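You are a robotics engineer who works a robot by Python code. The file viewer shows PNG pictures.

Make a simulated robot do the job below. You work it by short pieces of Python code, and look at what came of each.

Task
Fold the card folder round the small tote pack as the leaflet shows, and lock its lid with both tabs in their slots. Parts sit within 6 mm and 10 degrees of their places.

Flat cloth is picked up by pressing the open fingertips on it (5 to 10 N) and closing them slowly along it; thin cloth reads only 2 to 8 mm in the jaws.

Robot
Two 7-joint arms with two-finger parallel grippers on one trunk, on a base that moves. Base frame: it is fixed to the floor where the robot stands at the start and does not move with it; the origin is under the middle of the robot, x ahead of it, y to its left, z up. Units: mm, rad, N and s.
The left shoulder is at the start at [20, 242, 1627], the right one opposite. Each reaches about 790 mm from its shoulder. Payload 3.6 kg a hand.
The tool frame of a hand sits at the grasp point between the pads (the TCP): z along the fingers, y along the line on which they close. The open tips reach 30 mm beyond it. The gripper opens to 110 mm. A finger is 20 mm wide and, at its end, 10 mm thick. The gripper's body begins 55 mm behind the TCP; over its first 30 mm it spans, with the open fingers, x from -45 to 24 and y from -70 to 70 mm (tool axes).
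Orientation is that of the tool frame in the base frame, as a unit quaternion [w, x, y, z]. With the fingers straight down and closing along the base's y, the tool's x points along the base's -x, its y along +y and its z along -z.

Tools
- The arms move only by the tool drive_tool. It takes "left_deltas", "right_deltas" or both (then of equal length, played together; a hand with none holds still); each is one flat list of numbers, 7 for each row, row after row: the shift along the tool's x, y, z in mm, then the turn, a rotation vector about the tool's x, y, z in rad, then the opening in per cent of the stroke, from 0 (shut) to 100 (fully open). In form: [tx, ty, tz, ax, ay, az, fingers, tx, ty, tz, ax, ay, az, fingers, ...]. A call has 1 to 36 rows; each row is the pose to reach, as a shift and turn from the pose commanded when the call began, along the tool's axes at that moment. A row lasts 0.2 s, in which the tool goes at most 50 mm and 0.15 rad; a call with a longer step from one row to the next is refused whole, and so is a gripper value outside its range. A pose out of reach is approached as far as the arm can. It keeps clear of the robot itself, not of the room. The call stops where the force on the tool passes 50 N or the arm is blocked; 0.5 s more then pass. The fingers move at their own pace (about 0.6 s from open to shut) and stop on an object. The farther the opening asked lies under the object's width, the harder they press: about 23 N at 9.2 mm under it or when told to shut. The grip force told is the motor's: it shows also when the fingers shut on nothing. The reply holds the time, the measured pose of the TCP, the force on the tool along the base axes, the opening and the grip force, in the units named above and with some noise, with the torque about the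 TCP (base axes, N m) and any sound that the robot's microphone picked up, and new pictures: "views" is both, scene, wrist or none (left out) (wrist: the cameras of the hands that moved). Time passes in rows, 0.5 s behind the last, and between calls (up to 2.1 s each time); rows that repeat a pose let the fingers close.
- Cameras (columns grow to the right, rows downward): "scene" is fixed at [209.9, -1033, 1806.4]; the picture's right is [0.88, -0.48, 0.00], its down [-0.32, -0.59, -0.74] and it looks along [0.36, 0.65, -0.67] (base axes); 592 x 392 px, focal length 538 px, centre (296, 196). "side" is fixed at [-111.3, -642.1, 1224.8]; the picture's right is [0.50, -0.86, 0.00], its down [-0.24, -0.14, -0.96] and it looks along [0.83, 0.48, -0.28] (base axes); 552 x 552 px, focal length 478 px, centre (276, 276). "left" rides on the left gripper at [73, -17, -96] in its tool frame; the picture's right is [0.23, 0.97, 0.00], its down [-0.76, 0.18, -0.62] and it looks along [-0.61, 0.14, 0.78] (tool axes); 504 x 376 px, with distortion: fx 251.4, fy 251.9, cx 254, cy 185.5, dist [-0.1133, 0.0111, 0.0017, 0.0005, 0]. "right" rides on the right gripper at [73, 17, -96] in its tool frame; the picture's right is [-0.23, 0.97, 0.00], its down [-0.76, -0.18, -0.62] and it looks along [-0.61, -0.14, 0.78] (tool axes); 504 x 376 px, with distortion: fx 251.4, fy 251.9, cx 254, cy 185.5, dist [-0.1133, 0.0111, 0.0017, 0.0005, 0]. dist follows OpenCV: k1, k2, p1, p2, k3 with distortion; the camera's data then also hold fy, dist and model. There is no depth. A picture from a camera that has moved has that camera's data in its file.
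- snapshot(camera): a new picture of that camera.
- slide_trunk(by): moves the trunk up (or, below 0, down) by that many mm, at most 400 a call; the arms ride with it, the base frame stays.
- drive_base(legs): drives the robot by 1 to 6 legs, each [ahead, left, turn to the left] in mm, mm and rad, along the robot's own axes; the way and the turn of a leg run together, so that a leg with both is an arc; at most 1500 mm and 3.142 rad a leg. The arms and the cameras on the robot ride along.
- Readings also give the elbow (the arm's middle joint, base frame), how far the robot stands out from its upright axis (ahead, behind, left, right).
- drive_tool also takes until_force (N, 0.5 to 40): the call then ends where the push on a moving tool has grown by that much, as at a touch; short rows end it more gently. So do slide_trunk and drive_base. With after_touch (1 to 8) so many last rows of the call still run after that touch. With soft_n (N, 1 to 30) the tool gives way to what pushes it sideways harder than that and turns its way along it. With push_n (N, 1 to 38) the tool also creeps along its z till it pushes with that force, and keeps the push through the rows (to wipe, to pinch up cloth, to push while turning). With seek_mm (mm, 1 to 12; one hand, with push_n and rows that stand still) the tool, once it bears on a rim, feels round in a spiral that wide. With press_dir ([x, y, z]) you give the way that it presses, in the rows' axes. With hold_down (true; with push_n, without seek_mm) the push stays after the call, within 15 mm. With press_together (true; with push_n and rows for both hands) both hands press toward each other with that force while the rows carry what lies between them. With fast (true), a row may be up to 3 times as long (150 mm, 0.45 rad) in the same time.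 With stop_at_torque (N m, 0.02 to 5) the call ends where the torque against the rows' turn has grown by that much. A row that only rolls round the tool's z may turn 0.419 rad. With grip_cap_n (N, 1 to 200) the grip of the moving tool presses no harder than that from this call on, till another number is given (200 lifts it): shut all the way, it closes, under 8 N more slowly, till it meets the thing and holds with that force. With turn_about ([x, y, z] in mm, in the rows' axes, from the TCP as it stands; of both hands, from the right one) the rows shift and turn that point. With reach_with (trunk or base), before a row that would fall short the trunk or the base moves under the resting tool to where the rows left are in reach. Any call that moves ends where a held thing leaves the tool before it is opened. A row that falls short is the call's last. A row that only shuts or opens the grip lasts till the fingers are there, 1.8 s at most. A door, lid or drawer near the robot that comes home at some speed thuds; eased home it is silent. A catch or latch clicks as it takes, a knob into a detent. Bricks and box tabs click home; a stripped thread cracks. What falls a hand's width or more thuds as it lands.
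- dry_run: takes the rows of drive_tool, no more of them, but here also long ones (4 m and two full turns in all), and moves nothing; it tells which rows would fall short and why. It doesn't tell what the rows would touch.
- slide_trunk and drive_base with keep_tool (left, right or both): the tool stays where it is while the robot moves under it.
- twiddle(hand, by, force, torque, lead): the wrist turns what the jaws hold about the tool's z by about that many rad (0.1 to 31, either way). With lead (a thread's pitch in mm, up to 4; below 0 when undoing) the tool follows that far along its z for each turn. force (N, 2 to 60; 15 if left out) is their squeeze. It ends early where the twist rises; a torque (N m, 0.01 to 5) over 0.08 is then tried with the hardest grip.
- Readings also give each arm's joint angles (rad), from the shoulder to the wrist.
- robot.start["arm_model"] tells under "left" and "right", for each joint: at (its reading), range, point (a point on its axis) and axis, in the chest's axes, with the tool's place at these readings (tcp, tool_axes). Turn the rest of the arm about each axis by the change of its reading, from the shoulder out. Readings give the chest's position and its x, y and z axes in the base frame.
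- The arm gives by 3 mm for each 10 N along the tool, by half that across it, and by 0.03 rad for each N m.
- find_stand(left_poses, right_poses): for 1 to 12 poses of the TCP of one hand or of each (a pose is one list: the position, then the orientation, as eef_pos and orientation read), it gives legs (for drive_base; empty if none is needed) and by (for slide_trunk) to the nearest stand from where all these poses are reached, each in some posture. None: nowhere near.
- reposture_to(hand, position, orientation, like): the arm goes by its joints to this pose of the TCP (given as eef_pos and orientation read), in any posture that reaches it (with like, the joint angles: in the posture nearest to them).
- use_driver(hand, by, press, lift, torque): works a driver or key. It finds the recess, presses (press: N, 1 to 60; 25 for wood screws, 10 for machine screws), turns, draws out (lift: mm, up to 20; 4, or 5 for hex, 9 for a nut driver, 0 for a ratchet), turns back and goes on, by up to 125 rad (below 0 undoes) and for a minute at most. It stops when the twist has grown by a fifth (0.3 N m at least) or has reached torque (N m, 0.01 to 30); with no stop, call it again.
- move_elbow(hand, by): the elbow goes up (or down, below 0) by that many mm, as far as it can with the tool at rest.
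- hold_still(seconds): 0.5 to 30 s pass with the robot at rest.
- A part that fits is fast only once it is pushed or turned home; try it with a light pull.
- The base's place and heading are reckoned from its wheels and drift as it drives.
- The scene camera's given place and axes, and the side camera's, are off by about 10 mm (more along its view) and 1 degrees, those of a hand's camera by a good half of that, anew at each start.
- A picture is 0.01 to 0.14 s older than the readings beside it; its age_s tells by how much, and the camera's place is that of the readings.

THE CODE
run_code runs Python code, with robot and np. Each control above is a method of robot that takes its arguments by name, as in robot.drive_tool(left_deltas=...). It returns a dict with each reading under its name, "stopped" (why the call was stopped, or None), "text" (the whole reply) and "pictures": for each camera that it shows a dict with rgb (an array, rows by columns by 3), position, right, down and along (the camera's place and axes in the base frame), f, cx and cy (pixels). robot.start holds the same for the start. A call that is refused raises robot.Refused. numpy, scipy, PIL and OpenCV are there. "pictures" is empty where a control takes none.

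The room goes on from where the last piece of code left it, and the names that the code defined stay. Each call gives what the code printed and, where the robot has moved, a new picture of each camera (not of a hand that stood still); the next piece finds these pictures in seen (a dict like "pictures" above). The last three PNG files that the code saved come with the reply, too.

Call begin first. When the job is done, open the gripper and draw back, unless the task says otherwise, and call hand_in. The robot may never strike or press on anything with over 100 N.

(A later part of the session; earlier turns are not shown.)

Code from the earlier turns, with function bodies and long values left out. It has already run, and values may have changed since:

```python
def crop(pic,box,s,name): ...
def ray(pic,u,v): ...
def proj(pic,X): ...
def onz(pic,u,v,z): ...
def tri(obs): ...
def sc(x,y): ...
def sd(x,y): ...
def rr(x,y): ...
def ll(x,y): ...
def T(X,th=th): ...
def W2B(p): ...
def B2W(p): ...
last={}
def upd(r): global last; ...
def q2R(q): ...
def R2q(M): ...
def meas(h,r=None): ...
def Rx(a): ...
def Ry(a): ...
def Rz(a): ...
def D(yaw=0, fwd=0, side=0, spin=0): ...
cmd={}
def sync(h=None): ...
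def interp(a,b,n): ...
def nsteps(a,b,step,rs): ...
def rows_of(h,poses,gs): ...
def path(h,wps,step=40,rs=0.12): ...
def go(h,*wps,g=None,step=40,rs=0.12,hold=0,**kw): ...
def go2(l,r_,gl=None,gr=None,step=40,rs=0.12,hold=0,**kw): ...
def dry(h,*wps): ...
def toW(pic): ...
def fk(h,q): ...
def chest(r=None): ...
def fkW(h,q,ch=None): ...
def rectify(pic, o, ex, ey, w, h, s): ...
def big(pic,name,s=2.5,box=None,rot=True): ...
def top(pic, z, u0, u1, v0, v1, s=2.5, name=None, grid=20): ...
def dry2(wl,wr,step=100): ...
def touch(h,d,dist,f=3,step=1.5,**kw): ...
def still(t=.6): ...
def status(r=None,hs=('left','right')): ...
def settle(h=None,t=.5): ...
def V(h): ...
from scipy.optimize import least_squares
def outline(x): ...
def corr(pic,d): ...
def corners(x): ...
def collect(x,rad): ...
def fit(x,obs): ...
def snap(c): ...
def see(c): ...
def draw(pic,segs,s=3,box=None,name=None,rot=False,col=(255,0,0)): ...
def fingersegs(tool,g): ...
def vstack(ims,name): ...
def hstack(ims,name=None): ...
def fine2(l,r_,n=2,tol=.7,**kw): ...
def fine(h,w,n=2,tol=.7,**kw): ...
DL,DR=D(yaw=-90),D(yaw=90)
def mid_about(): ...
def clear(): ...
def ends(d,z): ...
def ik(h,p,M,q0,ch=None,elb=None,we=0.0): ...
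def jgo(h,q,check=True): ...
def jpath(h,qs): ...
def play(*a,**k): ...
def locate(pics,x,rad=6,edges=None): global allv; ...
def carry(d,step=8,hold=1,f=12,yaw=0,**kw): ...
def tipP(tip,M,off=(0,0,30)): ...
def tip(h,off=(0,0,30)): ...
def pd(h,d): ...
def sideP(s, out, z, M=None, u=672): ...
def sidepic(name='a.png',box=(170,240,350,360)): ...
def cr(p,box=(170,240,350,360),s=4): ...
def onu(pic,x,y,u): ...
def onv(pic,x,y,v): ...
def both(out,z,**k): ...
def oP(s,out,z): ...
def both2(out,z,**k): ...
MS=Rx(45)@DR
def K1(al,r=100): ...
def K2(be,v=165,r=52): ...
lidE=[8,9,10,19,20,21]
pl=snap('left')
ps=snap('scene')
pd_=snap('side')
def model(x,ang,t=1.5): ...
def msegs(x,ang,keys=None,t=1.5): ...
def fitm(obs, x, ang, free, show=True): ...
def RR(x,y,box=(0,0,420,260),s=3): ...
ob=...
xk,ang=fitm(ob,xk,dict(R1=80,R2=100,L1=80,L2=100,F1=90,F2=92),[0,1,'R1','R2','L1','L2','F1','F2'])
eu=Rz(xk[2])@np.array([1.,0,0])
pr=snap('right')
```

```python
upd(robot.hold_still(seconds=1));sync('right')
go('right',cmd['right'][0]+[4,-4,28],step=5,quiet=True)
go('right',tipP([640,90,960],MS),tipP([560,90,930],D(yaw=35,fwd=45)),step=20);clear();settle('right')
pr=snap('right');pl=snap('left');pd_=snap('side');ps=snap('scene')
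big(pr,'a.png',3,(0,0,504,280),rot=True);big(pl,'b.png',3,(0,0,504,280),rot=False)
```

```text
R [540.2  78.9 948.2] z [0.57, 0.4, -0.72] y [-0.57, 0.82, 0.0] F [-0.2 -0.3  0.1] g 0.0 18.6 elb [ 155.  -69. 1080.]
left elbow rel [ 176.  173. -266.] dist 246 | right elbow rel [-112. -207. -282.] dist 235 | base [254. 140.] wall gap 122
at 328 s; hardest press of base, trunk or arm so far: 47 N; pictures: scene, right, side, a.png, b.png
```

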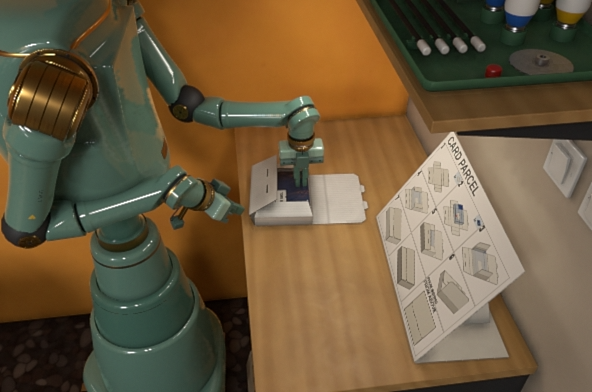

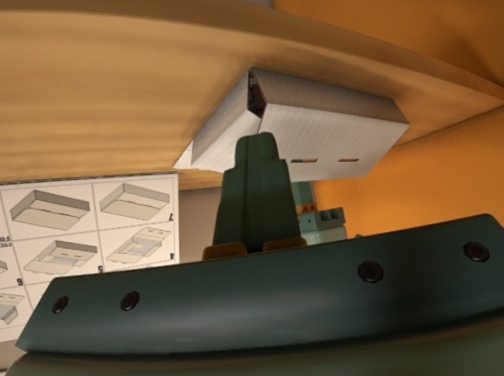

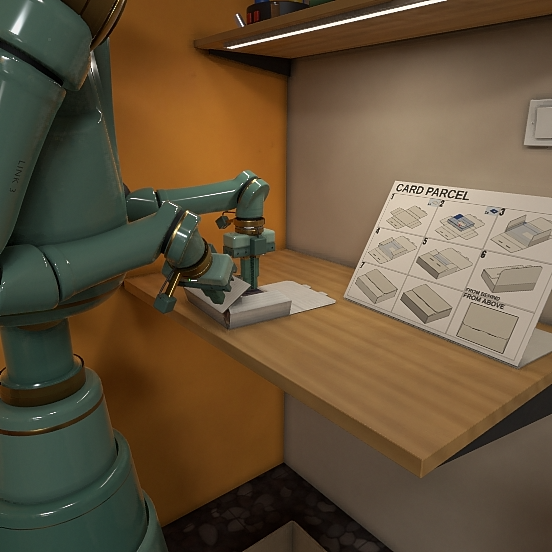

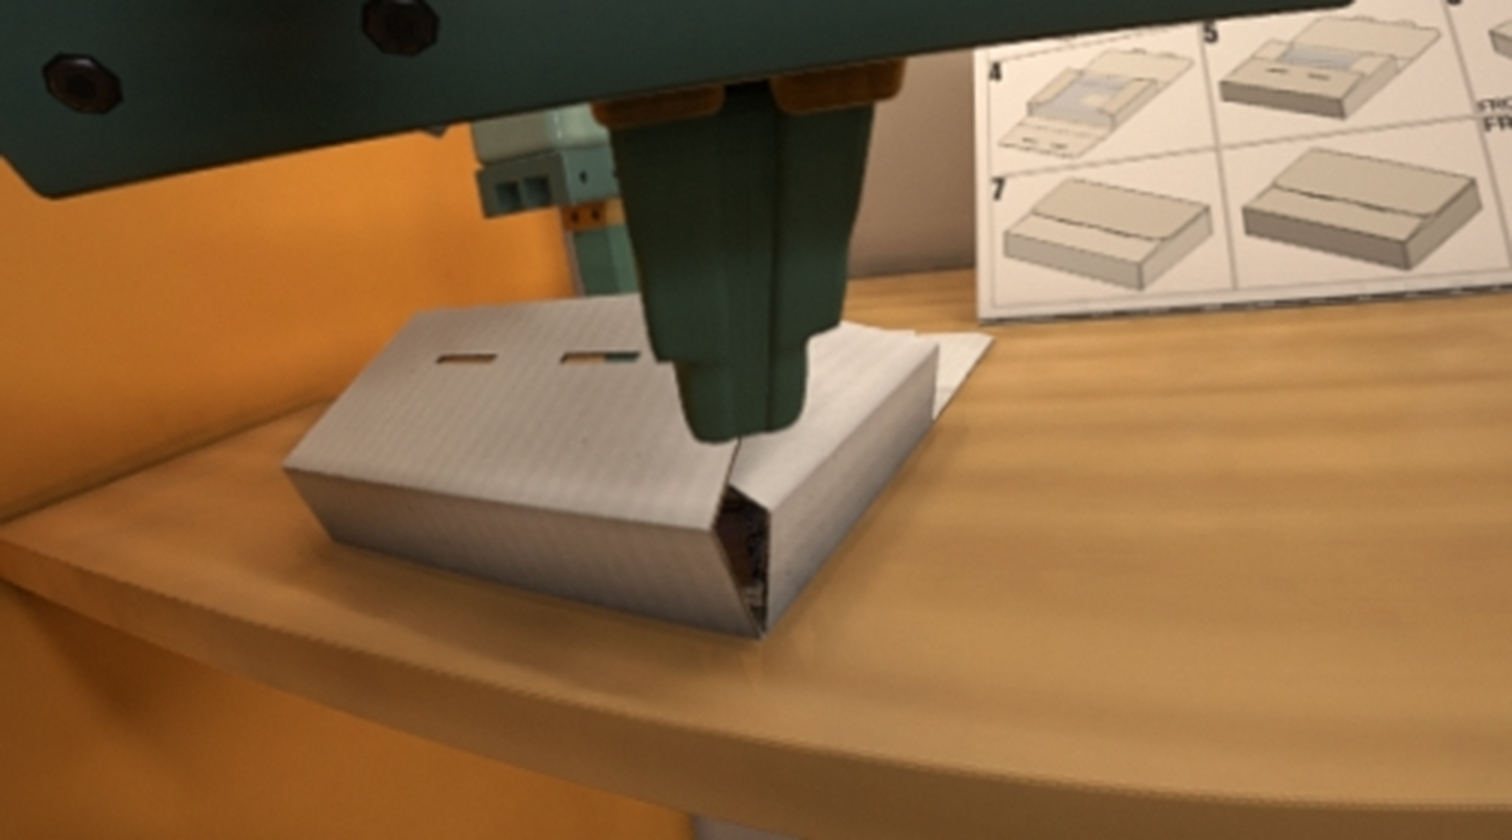

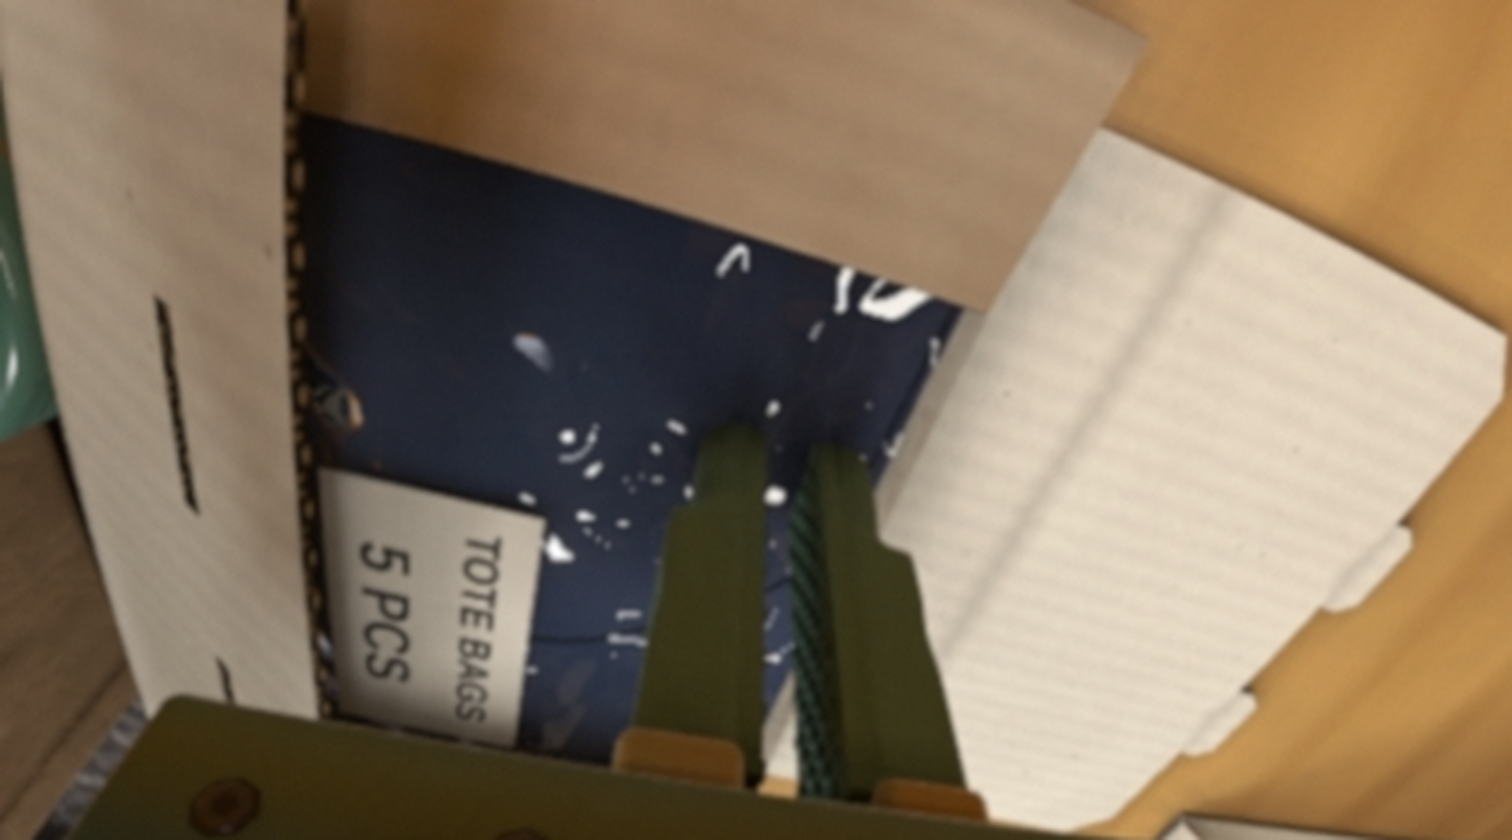

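```python
B0=(0,0,504,280)
ob=[(pr,*RR(283,466,B0),'F1',1,1.5),(pr,*RR(712,530,B0),'F1',2,1.5),(pr,*RR(335,541,B0),'F1',0,1.5),(pr,*RR(760,637,B0),'F1',3,1.5),(pr,*RR(420,312,B0),'F2',1,1.5),
(pr,*RR(770,511,B0),'R1',2,1.5),(pr,*RR(938,345,B0),'R1',1,1.5),(pr,*RR(934,420,B0),'R1',0,1.5),(pr,*RR(729,483,B0),'R2',2,1.5),
(pl,1147/3-.5,40/3-.5,'L2',0,1.5),(pl,987/3-.5,314/3-.5,'L2',1,1.5)]
x1,ang=fitm(ob,xk,dict(R1=80,R2=90,L1=80,L2=90,F1=65,F2=80),[0,1,'R1','R2','L1','L2','F1','F2'])
x2=locate([pl],np.r_[670.5,208.5,-4.2,xk[3:]],rad=5,edges=lidE)
def toC(X,x): return Rz(-x[2])@(np.array(X)-[x[0],x[1],0])
print('label corner',toC(onz(pl,545/3-.5,519/3-.5,880.5),x2),toC(onz(pl,512/3-.5,742/3-.5,880.5),x2),toC(onz(pl,325/3-.5,469/3-.5,880.5),x2))
draw(pr,msegs(x1,ang),3,B0,'a.png',rot=True);draw(ps,msegs(x1,ang),8,(235,145,380,240),'b.png')
```

```text
[669.9 205.9  -4.2] {'R1': 78.2, 'R2': 107.7, 'L1': 69.2, 'L2': 86.8, 'F1': 71.1, 'F2': 79.0} res [ 1.  0.  1.  1. -0.  1. -0.  1.  0. -0. -2.  2. -1.  2. -0. -0. 23. -1. -1. -0. -0. -0.]
card [671.7 207.6  -4.3] n 22 med res 0.06
label corner [  5.3   2.6 880.5] [  5.7 -70.5 880.5] [-38.6   1.4 880.5]
at 328 s; hardest press of base, trunk or arm so far: 47 N; pictures: a.png, b.png
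```

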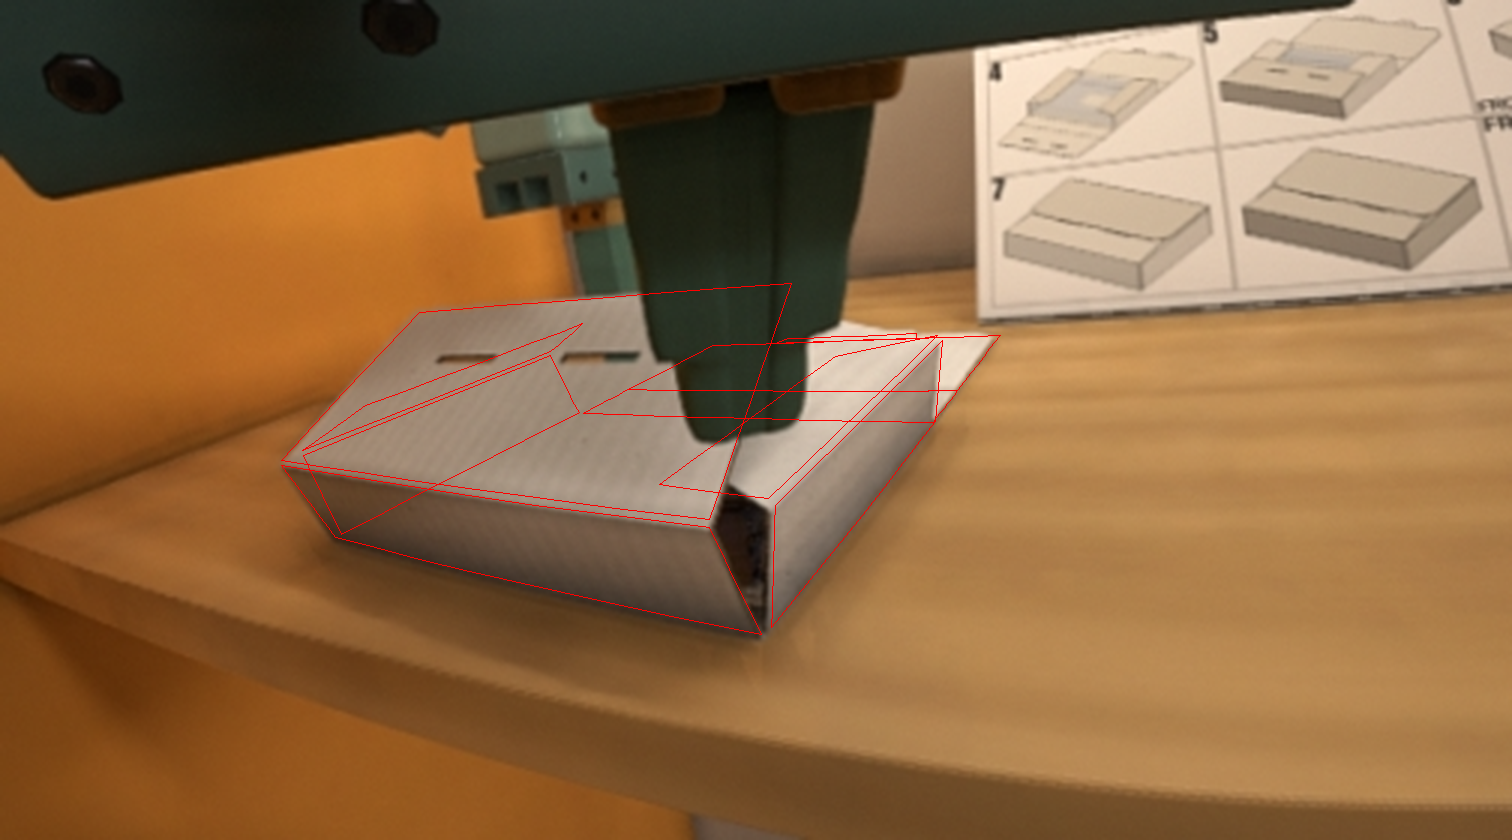

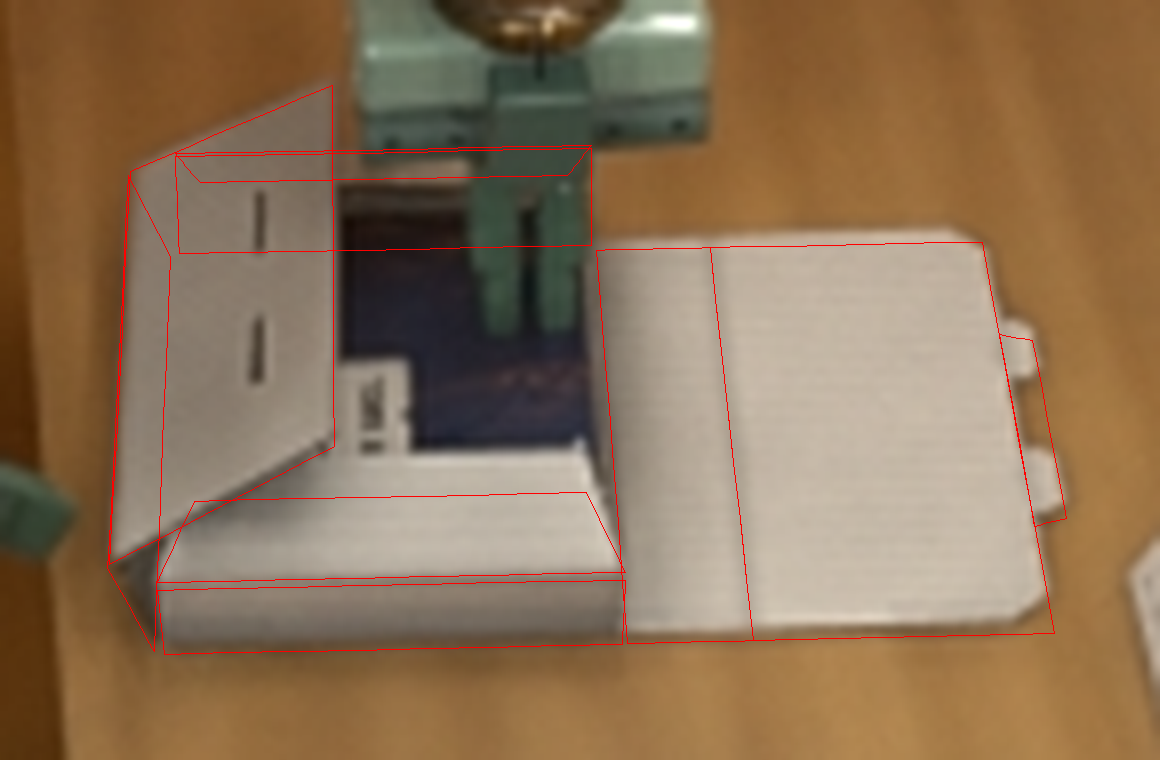

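```python
xk=x2.copy()
def Cw(p,x=None):
    x=xk if x is None else x;return Rz(x[2])@np.array(p,float)+[x[0],x[1],0]
def Cm(M,x=None):
    x=xk if x is None else x;return Rz(x[2])@M
sync()
go('left',cmd['left'][0]+[0,0,25],step=8,quiet=True)
go2(tipP([735,300,985],Rx(-20)@D(yaw=-90)),tipP([720,20,985],Rx(15)@DR),step=20);clear()
r=upd(robot.slide_trunk(by=-50));sync();status();clear();print(chest()[0],last['left_joint angles'],last['right_joint angles'])
```

```text
L [ 733.   307.9 1002.6] z [-0.0, -0.34, -0.94] y [1.0, -0.0, -0.0] F [-0.2  0.2 -0.5] g 7.9 0.2 elb [ 456.  390. 1095.]
R [ 719.3   13.7 1017.2] z [0.01, 0.26, -0.96] y [-1.0, 0.0, -0.01] F [-0.6 -0.1 -0.9] g 0.0 17.4 elb [ 460. -120. 1100.]
left elbow rel [ 187.  253. -267.] dist 314 | right elbow rel [ 192. -258. -263.] dist 322 | base [254. 140.] wall gap 119
L [734.3 309.  954.6] z [-0.0, -0.34, -0.94] y [1.0, 0.0, -0.0] F [-0.1 -0.1  0.7] g 7.9 0.0 elb [ 460.  393. 1044.]
R [720.   13.3 965.2] z [0.01, 0.26, -0.97] y [-1.0, 0.0, -0.01] F [0.3 0.5 0.1] g 0.0 18.5 elb [ 501. -227. 1114.]
left elbow rel [ 183.  257. -268.] dist 316 | right elbow rel [ 225. -363. -198.] dist 427 | base [254. 140.] wall gap 118
[ 276.9  136.  1312.5] [0.506, 0.049, -0.059, 1.543, 2.588, 2.517, 0.785] [0.805, 0.464, -0.888, 1.6, 1.639, -1.909, -0.141]
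at 334 s; hardest press of base, trunk or arm so far: 47 N; pictures: scene, right, left, side
```

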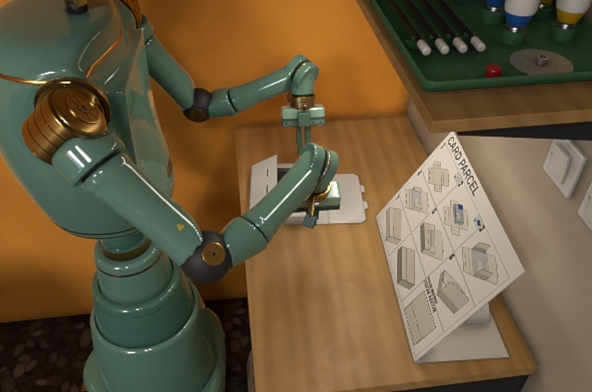

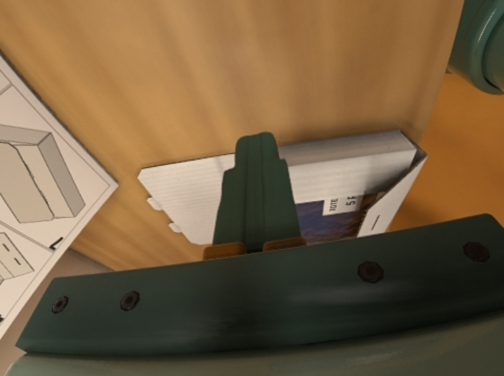

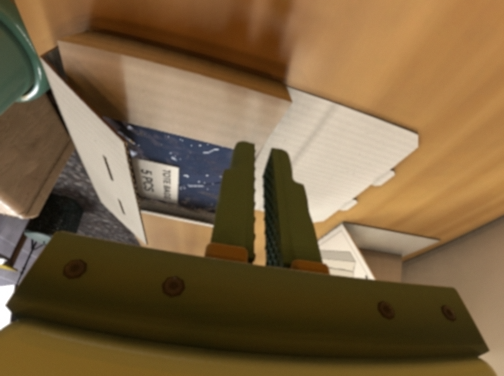

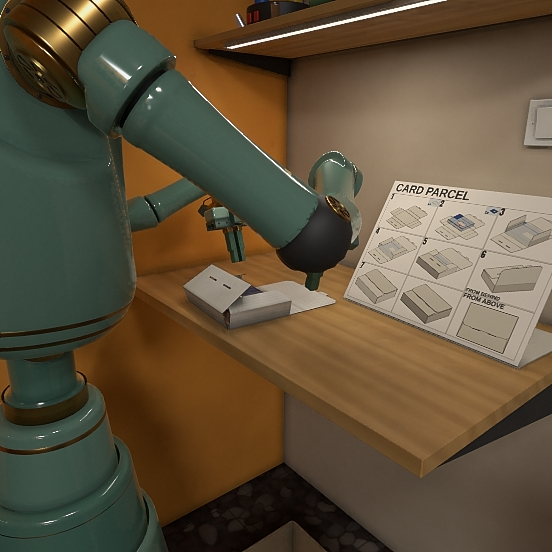

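```python
dry('right',tipP(Cw([136,-120,900]),Cm(DR)),tipP(Cw([136,-109,850]),Cm(DR)),tipP(Cw([115,-109,900]),Cm(DR)),tipP(Cw([180,-80,865]),Cm(MS)),tipP(Cw([70,-80,930]),Cm(MS)))
dry('left',tipP(Cw([20,76,935]),Cm(Rx(-55)@DL)),tipP(Cw([20,76,892]),Cm(Rx(-55)@DL)))
HR=Rx(80)@DR;HL=Rx(-80)@DL
dry('right',tipP(Cw([106,-110,1000]),Cm(HR)),tipP(Cw([106,-22,998]),Cm(HR)),tipP(Cw([95,-22,990]),Cm(Ry(-110)@HR)))
dry('left',tipP(Cw([106,110,1000]),Cm(HL)),tipP(Cw([106,22,998]),Cm(HL)),tipP(Cw([95,22,990]),Cm(Ry(-110)@HL)))
```

```text
right hand would fall short: row 6 (row 6: the arm is stretched; short by 11.0 mm and 0.105 rad; another posture of the arm reaches the last pose; with reach_with the robot looks for a place from which the rows are in reach)
every row is in reach
right hand would fall short: row 9 (row 9: the arm would meet the robot's body; short by 1.0 mm and 0.105 rad; another posture of the arm reaches the last pose; with reach_with the robot looks for a place from which the rows are in reach)
every row is in reach
at 334 s; hardest press of base, trunk or arm so far: 47 N; pictures: scene, side
```

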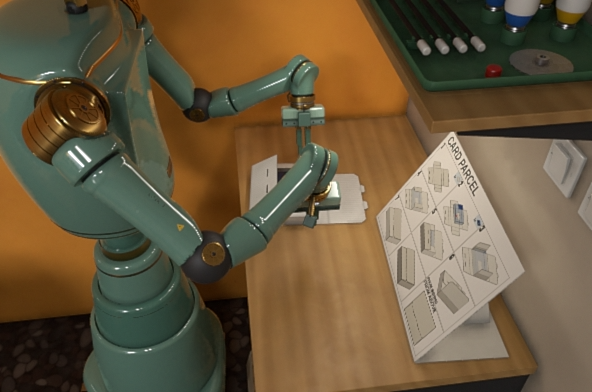

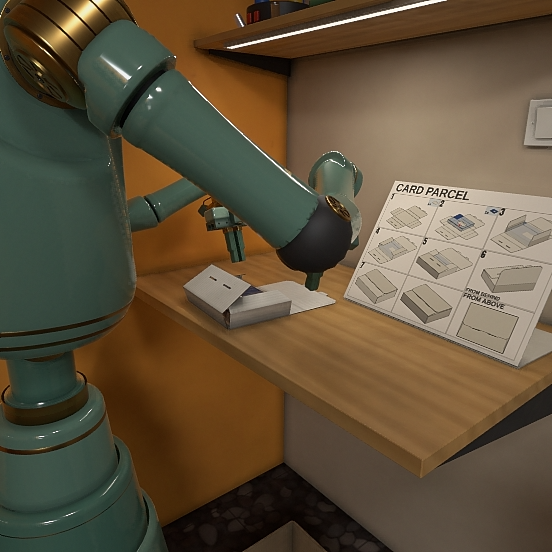

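```python
ML=Cm(Rx(-12)@DL)
go2(tipP(Cw([44,22,925]),ML),tipP(Cw([134,-118,890]),Cm(DR)),step=15);settle()
pr=snap('right');x3=locate([pr],xk,rad=5,edges=lidE)
go('left',tipP(Cw([44,22,892]),ML),step=10,quiet=True);settle('left')
go('left',cmd['left'][0]+[0,0,-16],step=1.5,until_force=4)
r=play(L=[cmd['left']]*6,push_n=27,hold_down=True,press_dir=pd('left',[0,0,-1]));clear()
go('right',tipP(Cw([134,-117,860]),Cm(DR)),step=8,quiet=True)
fine('right',tipP(Cw([134,-116,855]),Cm(DR)),n=2)
touch('right',[0,0,-1],9,2.5,.7);print(toC(tip('right',(-10,0,30)),xk))
```

```text
L [717.8 234.  952.9] z [-0.01, -0.21, -0.98] y [1.0, -0.07, 0.0] F [ 0.1 -0.1 -0.4] g 7.9 0.0 elb [ 457.  353. 1044.]
R [795.7  79.1 918.6] z [0.0, 0.0, -1.0] y [-1.0, 0.07, 0.0] F [1.2 0.2 0. ] g 0.0 17.9 elb [ 560.  -86. 1149.]
card [670.3 206.6  -4. ] n 14 med res 0.04
L [717.7 233.7 911.7] z [-0.02, -0.2, -0.98] y [1.0, -0.08, -0.0] F [-0.3 -0.   1.9] g 7.8 0.0 elb [ 447.  333. 1037.]
STOPPED stopped in row 10 (left hand): the force on the tool changed by as much as 
L [717.8 233.6 911.5] z [-0.01, -0.2, -0.98] y [1.0, -0.08, 0.0] F [-2.3  2.1 25.8] g 7.8 0.0 elb [ 443.  333. 1037.]
left elbow rel [ 168.  196. -276.] dist 259 | right elbow rel [ 287. -222. -166.] dist 363 | base [254. 140.] wall gap 126
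R [797.6  81.3 885. ] z [-0.01, 0.0, -1.0] y [-1.0, 0.07, 0.01] F [ 0.1 -0.2  0. ] g 0.0 18.3 elb [ 558.  -60. 1146.]
R [796.   82.8 880.3] z [-0.01, 0.0, -1.0] y [-1.0, 0.07, 0.01] F [-0.4 -0.7  0.6] g 0.0 17.7 elb [ 559.  -57. 1148.]
STOPPED stopped in row 9 (right hand): the force on the tool changed by as much as 
[ 133.  -105.1  850.3]
at 348 s; hardest press of base, trunk or arm so far: 47 N; pictures: scene, right, left, side
```

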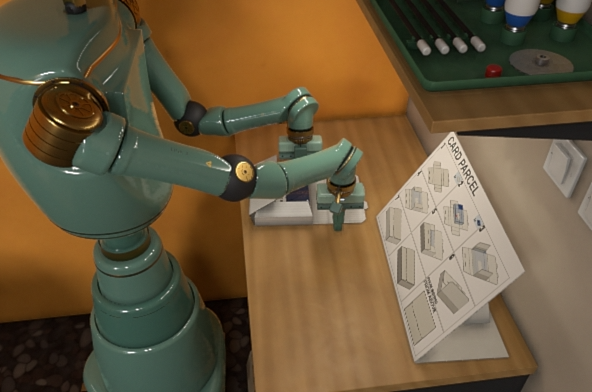

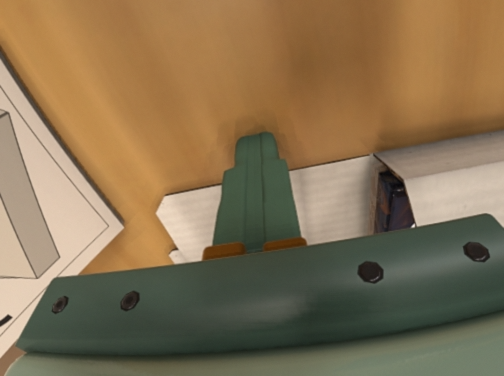

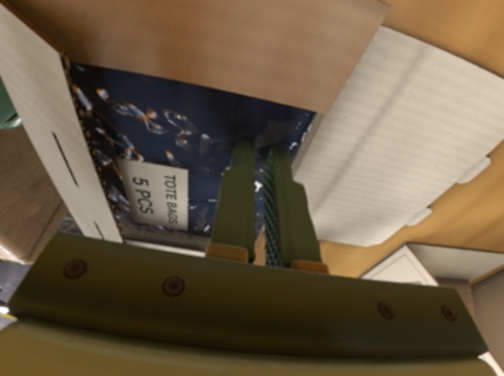

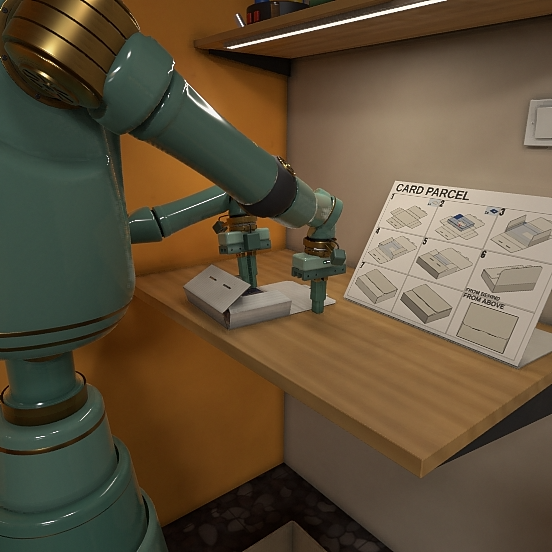

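```python
ev=Rz(xk[2])@np.array([0,1.,0]);eu=Rz(xk[2])@np.array([1.,0,0])
go('right',cmd['right'][0]+ev*3+[0,0,.2],step=1.5,until_force=4,quiet=True)
r=play(Rr=[cmd['right']]*12,push_n=7,press_dir=pd('right',ev));print(toC(tip('right',(-10,0,30)),xk))
def arcd(a0,a1,r_=61):
    a0,a1=np.radians([a0,a1]);return eu*r_*(np.cos(a1)-np.cos(a0))+np.array([0,0,r_*(np.sin(a1)-np.sin(a0))])
p0=cmd['right'][0].copy()
r=go('right',*[p0+arcd(0,a) for a in(4,8,12)],step=1.5,hold=1,push_n=7,press_dir=pd('right',ev));print(toC(tip('right',(-10,0,30)),xk))
sidepic()
```

```text
R [795.8  89.3 879.9] z [-0.01, -0.01, -1.0] y [-1.0, 0.07, 0.01] F [-3.3 -7.3  2.9] g 0.0 18.1 elb [ 558.  -46. 1153.]
[132.3 -98.9 849.8]
R [795.3  89.9 890.7] z [-0.0, -0.01, -1.0] y [-1.0, 0.07, 0.0] F [ 0.1 -6.5 -1.6] g 0.0 18.5 elb [ 559.  -54. 1149.]
[131.9 -98.5 860.6]
at 354 s; hardest press of base, trunk or arm so far: 47 N; pictures: scene, right, side, a.png
```

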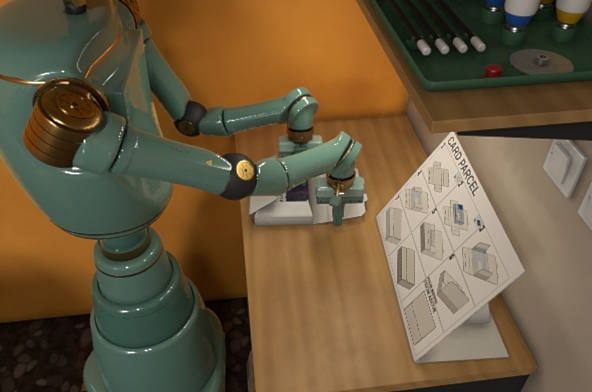

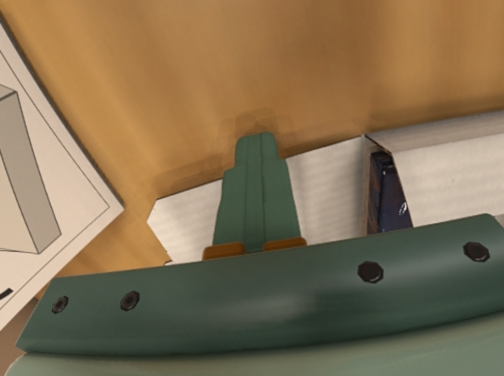

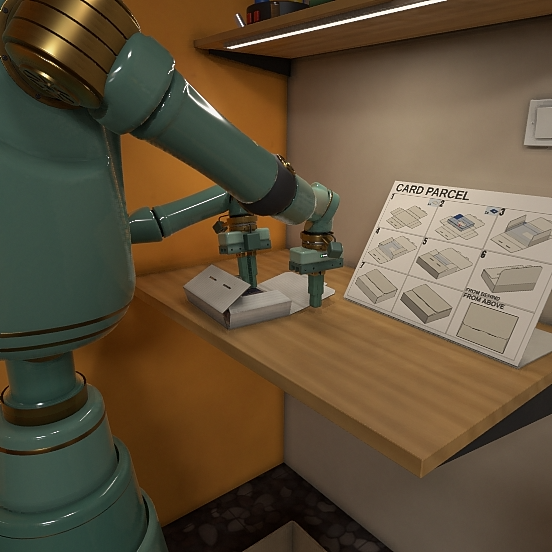

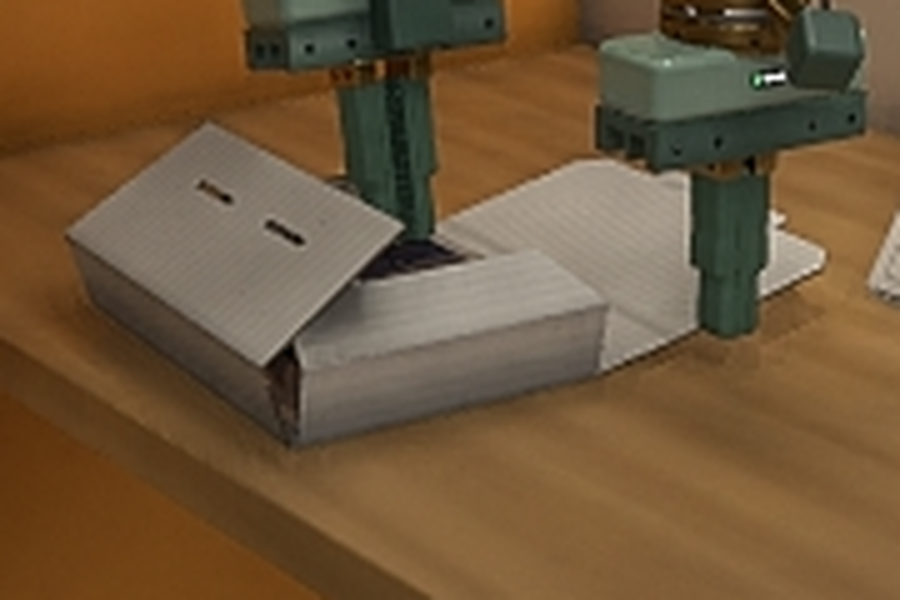

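```python
p0=cmd['right'][0].copy()
r=go('right',*[p0+arcd(10.5,a,62) for a in(18,26,34,41,48)],step=2.5,hold=1,push_n=7,press_dir=pd('right',ev));print(toC(tip('right',(-10,0,30)),xk));clear()
a=snap('side')
go('right',cmd['right'][0]-ev*20,step=5,quiet=True)
b=snap('side');pr=snap('right');vstack([cr(a,s=5),cr(b,s=5)],'a.png')
```

```text
R [776.4  90.  926.7] z [-0.0, -0.01, -1.0] y [-1.0, 0.07, 0.0] F [ 0.9 -7.5 -2.5] g 0.0 18.3 elb [ 555.  -87. 1139.]
[113.1 -99.8 896.6]
left elbow rel [ 169.  198. -272.] dist 260 | right elbow rel [ 280. -223. -172.] dist 358 | base [254. 140.] wall gap 127
at 360 s; hardest press of base, trunk or arm so far: 47 N; pictures: scene, right, side, a.png
```

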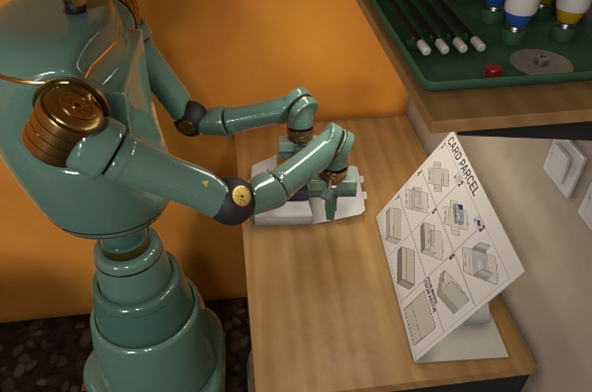

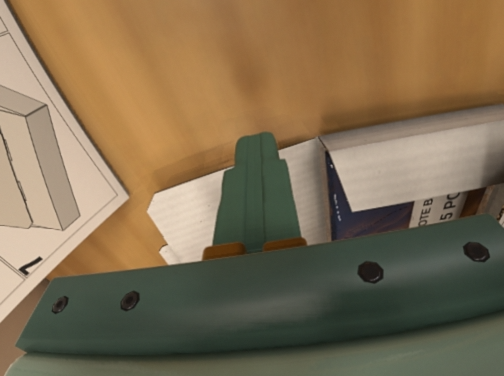

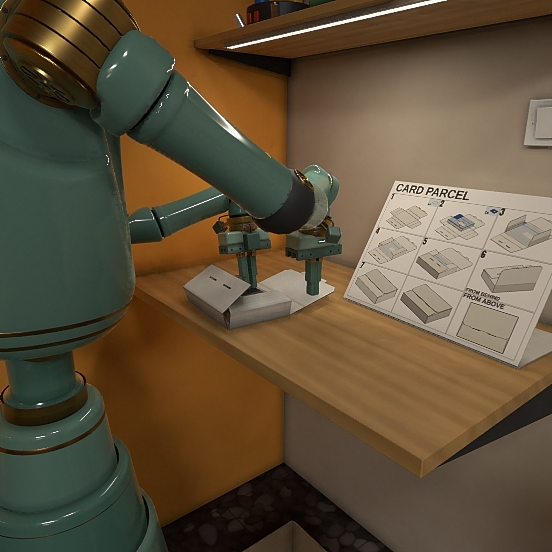

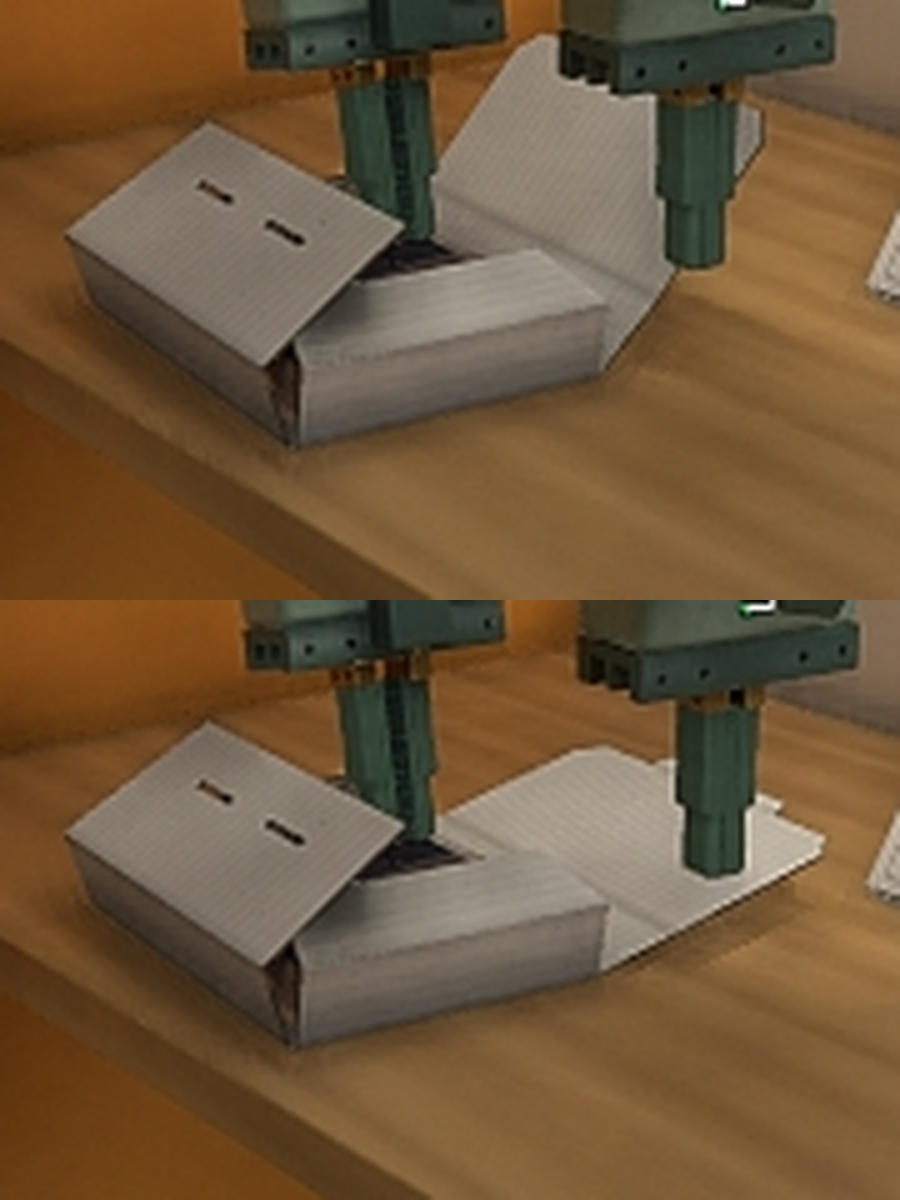

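```python
settle()
go('left',cmd['left'][0]+[0,0,40],step=10,quiet=True)
SL=Cm(Rx(-55)@DL)
def lowL(p): return tipP(Cw(p),SL,(10,0,30))
go('left',lowL([22,85,925]),g=0,step=12);clear();settle('left')
go('left',lowL([22,77,905]),step=6,quiet=True);settle('left')
go('left',lowL([22,68,880]),step=1.5,until_force=6)
r=play(L=[cmd['left']]*5,push_n=9,hold_down=True,press_dir=pd('left',[0,0,-1]));clear();print(toC(tip('left',(10,0,30)),xk))
def KL(al,r=102,yaw=0,v=-99,dz=0):
    a=np.radians(al);return tipP(Cw([74.2+r*np.cos(a)+1.5*np.sin(a),v,851.5+r*np.sin(a)-1.5*np.cos(a)+dz]),Cm(Rz(yaw)@MS),(-10,10,8))
dry('right',KL(14,yaw=-22,v=-135,dz=30),KL(13.5,yaw=-22,v=-125),KL(13.5,yaw=-22),KL(40,yaw=-15),KL(70,yaw=0),KL(100))
print(toC(KL(13.5,yaw=-22)[0]+KL(13.5,yaw=-22)[1]@[10,0,30],xk))
```

```text
L [702.4 310.4 937.3] z [-0.07, -0.82, -0.57] y [1.0, -0.08, -0.01] F [ 0.4 -0.  -1. ] g 0.0 18.4 elb [ 440.  370. 1032.]
left elbow rel [ 163.  232. -281.] dist 284 | right elbow rel [ 277. -244. -182.] dist 369 | base [254. 140.] wall gap 35
L [700.2 290.1 907.7] z [-0.06, -0.82, -0.57] y [1.0, -0.07, 0.0] F [-0.7 -0.9  2.9] g 0.0 18.2 elb [ 437.  349. 1033.]
L [699.8 290.4 906. ] z [-0.07, -0.82, -0.57] y [1.0, -0.08, -0.0] F [ 0.2 -1.7  8.7] g 0.0 18.5 elb [ 438.  348. 1032.]
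left elbow rel [ 162.  211. -281.] dist 266 | right elbow rel [ 277. -243. -182.] dist 369 | base [254. 140.] wall gap 53
[ 21.7  65.7 880.7]
every row is in reach
[ 183.5 -101.4  844.2]
at 371 s; hardest press of base, trunk or arm so far: 47 N; pictures: scene, left, side
```

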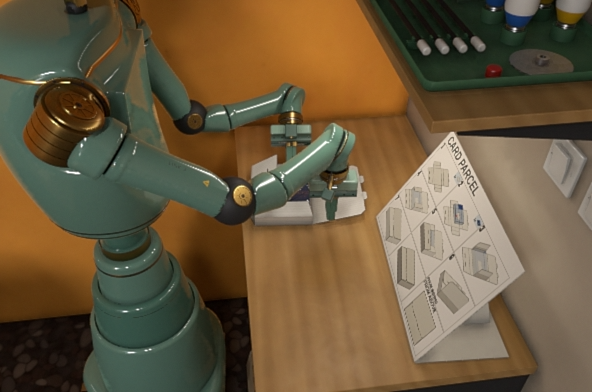

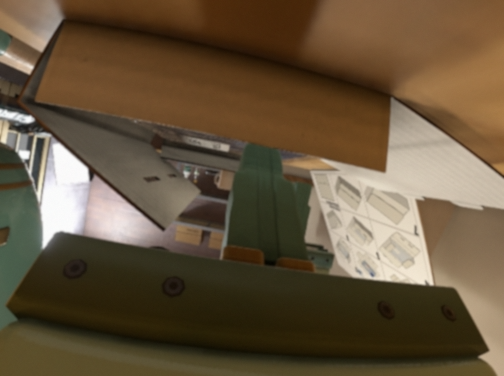

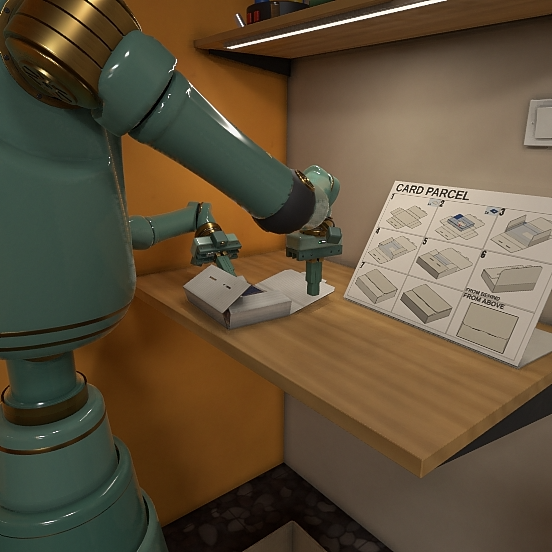

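```python
go('right',KL(19,yaw=-22,v=-135,dz=25),step=12);settle('right')
go('right',KL(19,yaw=-22,v=-128,dz=3),step=6,until_force=4);settle('right')
print(toC(tip('right',(10,0,30)),xk))
pr=snap('right');draw(pr,msegs(xk,dict(B1=14,B2=0,R1=78,R2=85),['B1','B2','T','R1']),3,B0,'a.png',rot=True)
```

```text
R [836.2  43.8 905.9] z [0.32, 0.63, -0.71] y [-0.9, 0.44, -0.0] F [ 0.5 -1.3 -0.1] g 0.0 18.3 elb [ 503. -160. 1085.]
R [835.3  51.9 884.9] z [0.31, 0.64, -0.71] y [-0.9, 0.44, 0.0] F [-1.1 -1.  -0.1] g 0.0 18.0 elb [ 506. -150. 1081.]
[ 180.1 -130.   856.4]
at 376 s; hardest press of base, trunk or arm so far: 47 N; pictures: scene, right, side, a.png
```

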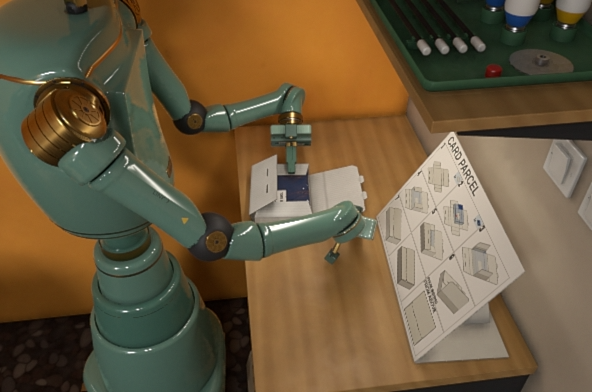

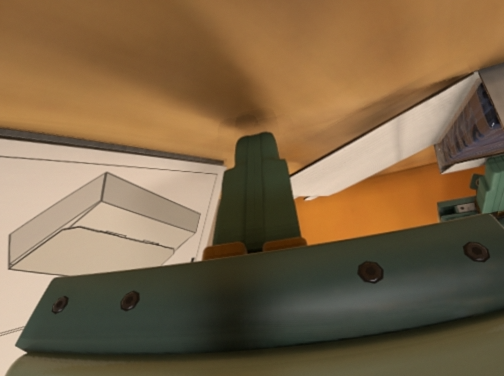

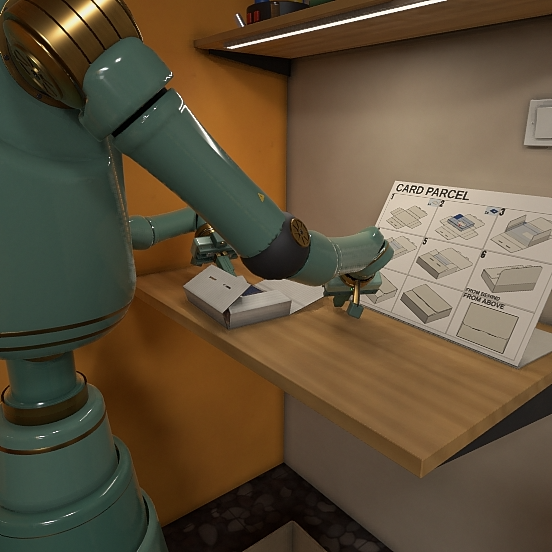

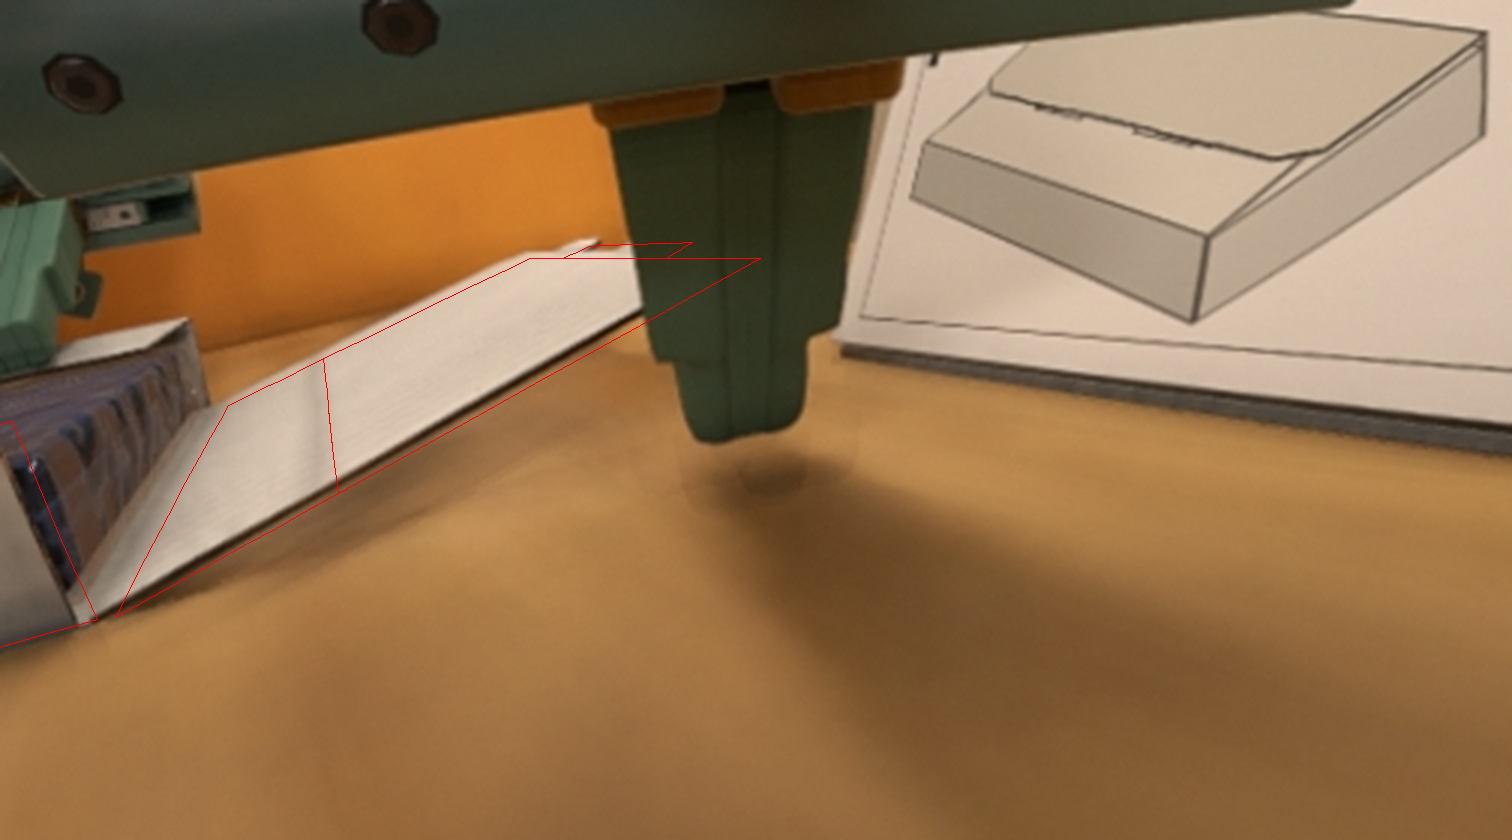

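```python
go('right',KL(19,r=100,yaw=-22,v=-122,dz=1),KL(19,r=100,yaw=-22,v=-98,dz=1.5),step=3,until_force=4)
r=go('right',*[KL(a,r=99,yaw=y,v=-98) for a,y in((30,-19),(42,-14),(54,-8))],step=6,until_force=6);a=snap('side')
if not r['stopped']:
    r=go('right',*[KL(a,r=99,yaw=y,v=-98) for a,y in((66,-3),(78,0),(90,0),(98,0))],step=6,until_force=6)
still();clear();b=snap('side');vstack([cr(a,(170,220,350,350),4),cr(b,(170,220,350,350),4)],'a.png')
```

```text
R [835.8  82.1 882.8] z [0.31, 0.64, -0.7] y [-0.9, 0.44, 0.0] F [ 0.9 -0.6 -0.2] g 0.0 17.5 elb [ 512. -126. 1090.]
R [805.1  86.1 930.5] z [0.15, 0.69, -0.71] y [-0.98, 0.22, 0.0] F [ 1.2 -3.  -0.5] g 0.0 18.3 elb [ 511. -155. 1088.]
R [736.9  91.2 951.4] z [0.06, 0.7, -0.71] y [-1.0, 0.08, 0.0] F [ 0.   0.4 -0.3] g 0.0 18.0 elb [ 477. -192. 1073.]
L [699.2 290.8 906.5] z [-0.06, -0.82, -0.57] y [1.0, -0.08, -0.01] F [-1.9  1.6  9.1] g 0.0 18.1 elb [ 440.  349. 1036.]
R [737.2  91.2 951.3] z [0.05, 0.71, -0.71] y [-1.0, 0.08, 0.0] F [ 0.4 -0.5  0.4] g 0.0 18.1 elb [ 476. -188. 1071.]
left elbow rel [ 164.  213. -276.] dist 268 | right elbow rel [ 200. -325. -241.] dist 382 | base [254. 140.] wall gap 52
at 386 s; hardest press of base, trunk or arm so far: 47 N; pictures: scene, right, side, a.png
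```

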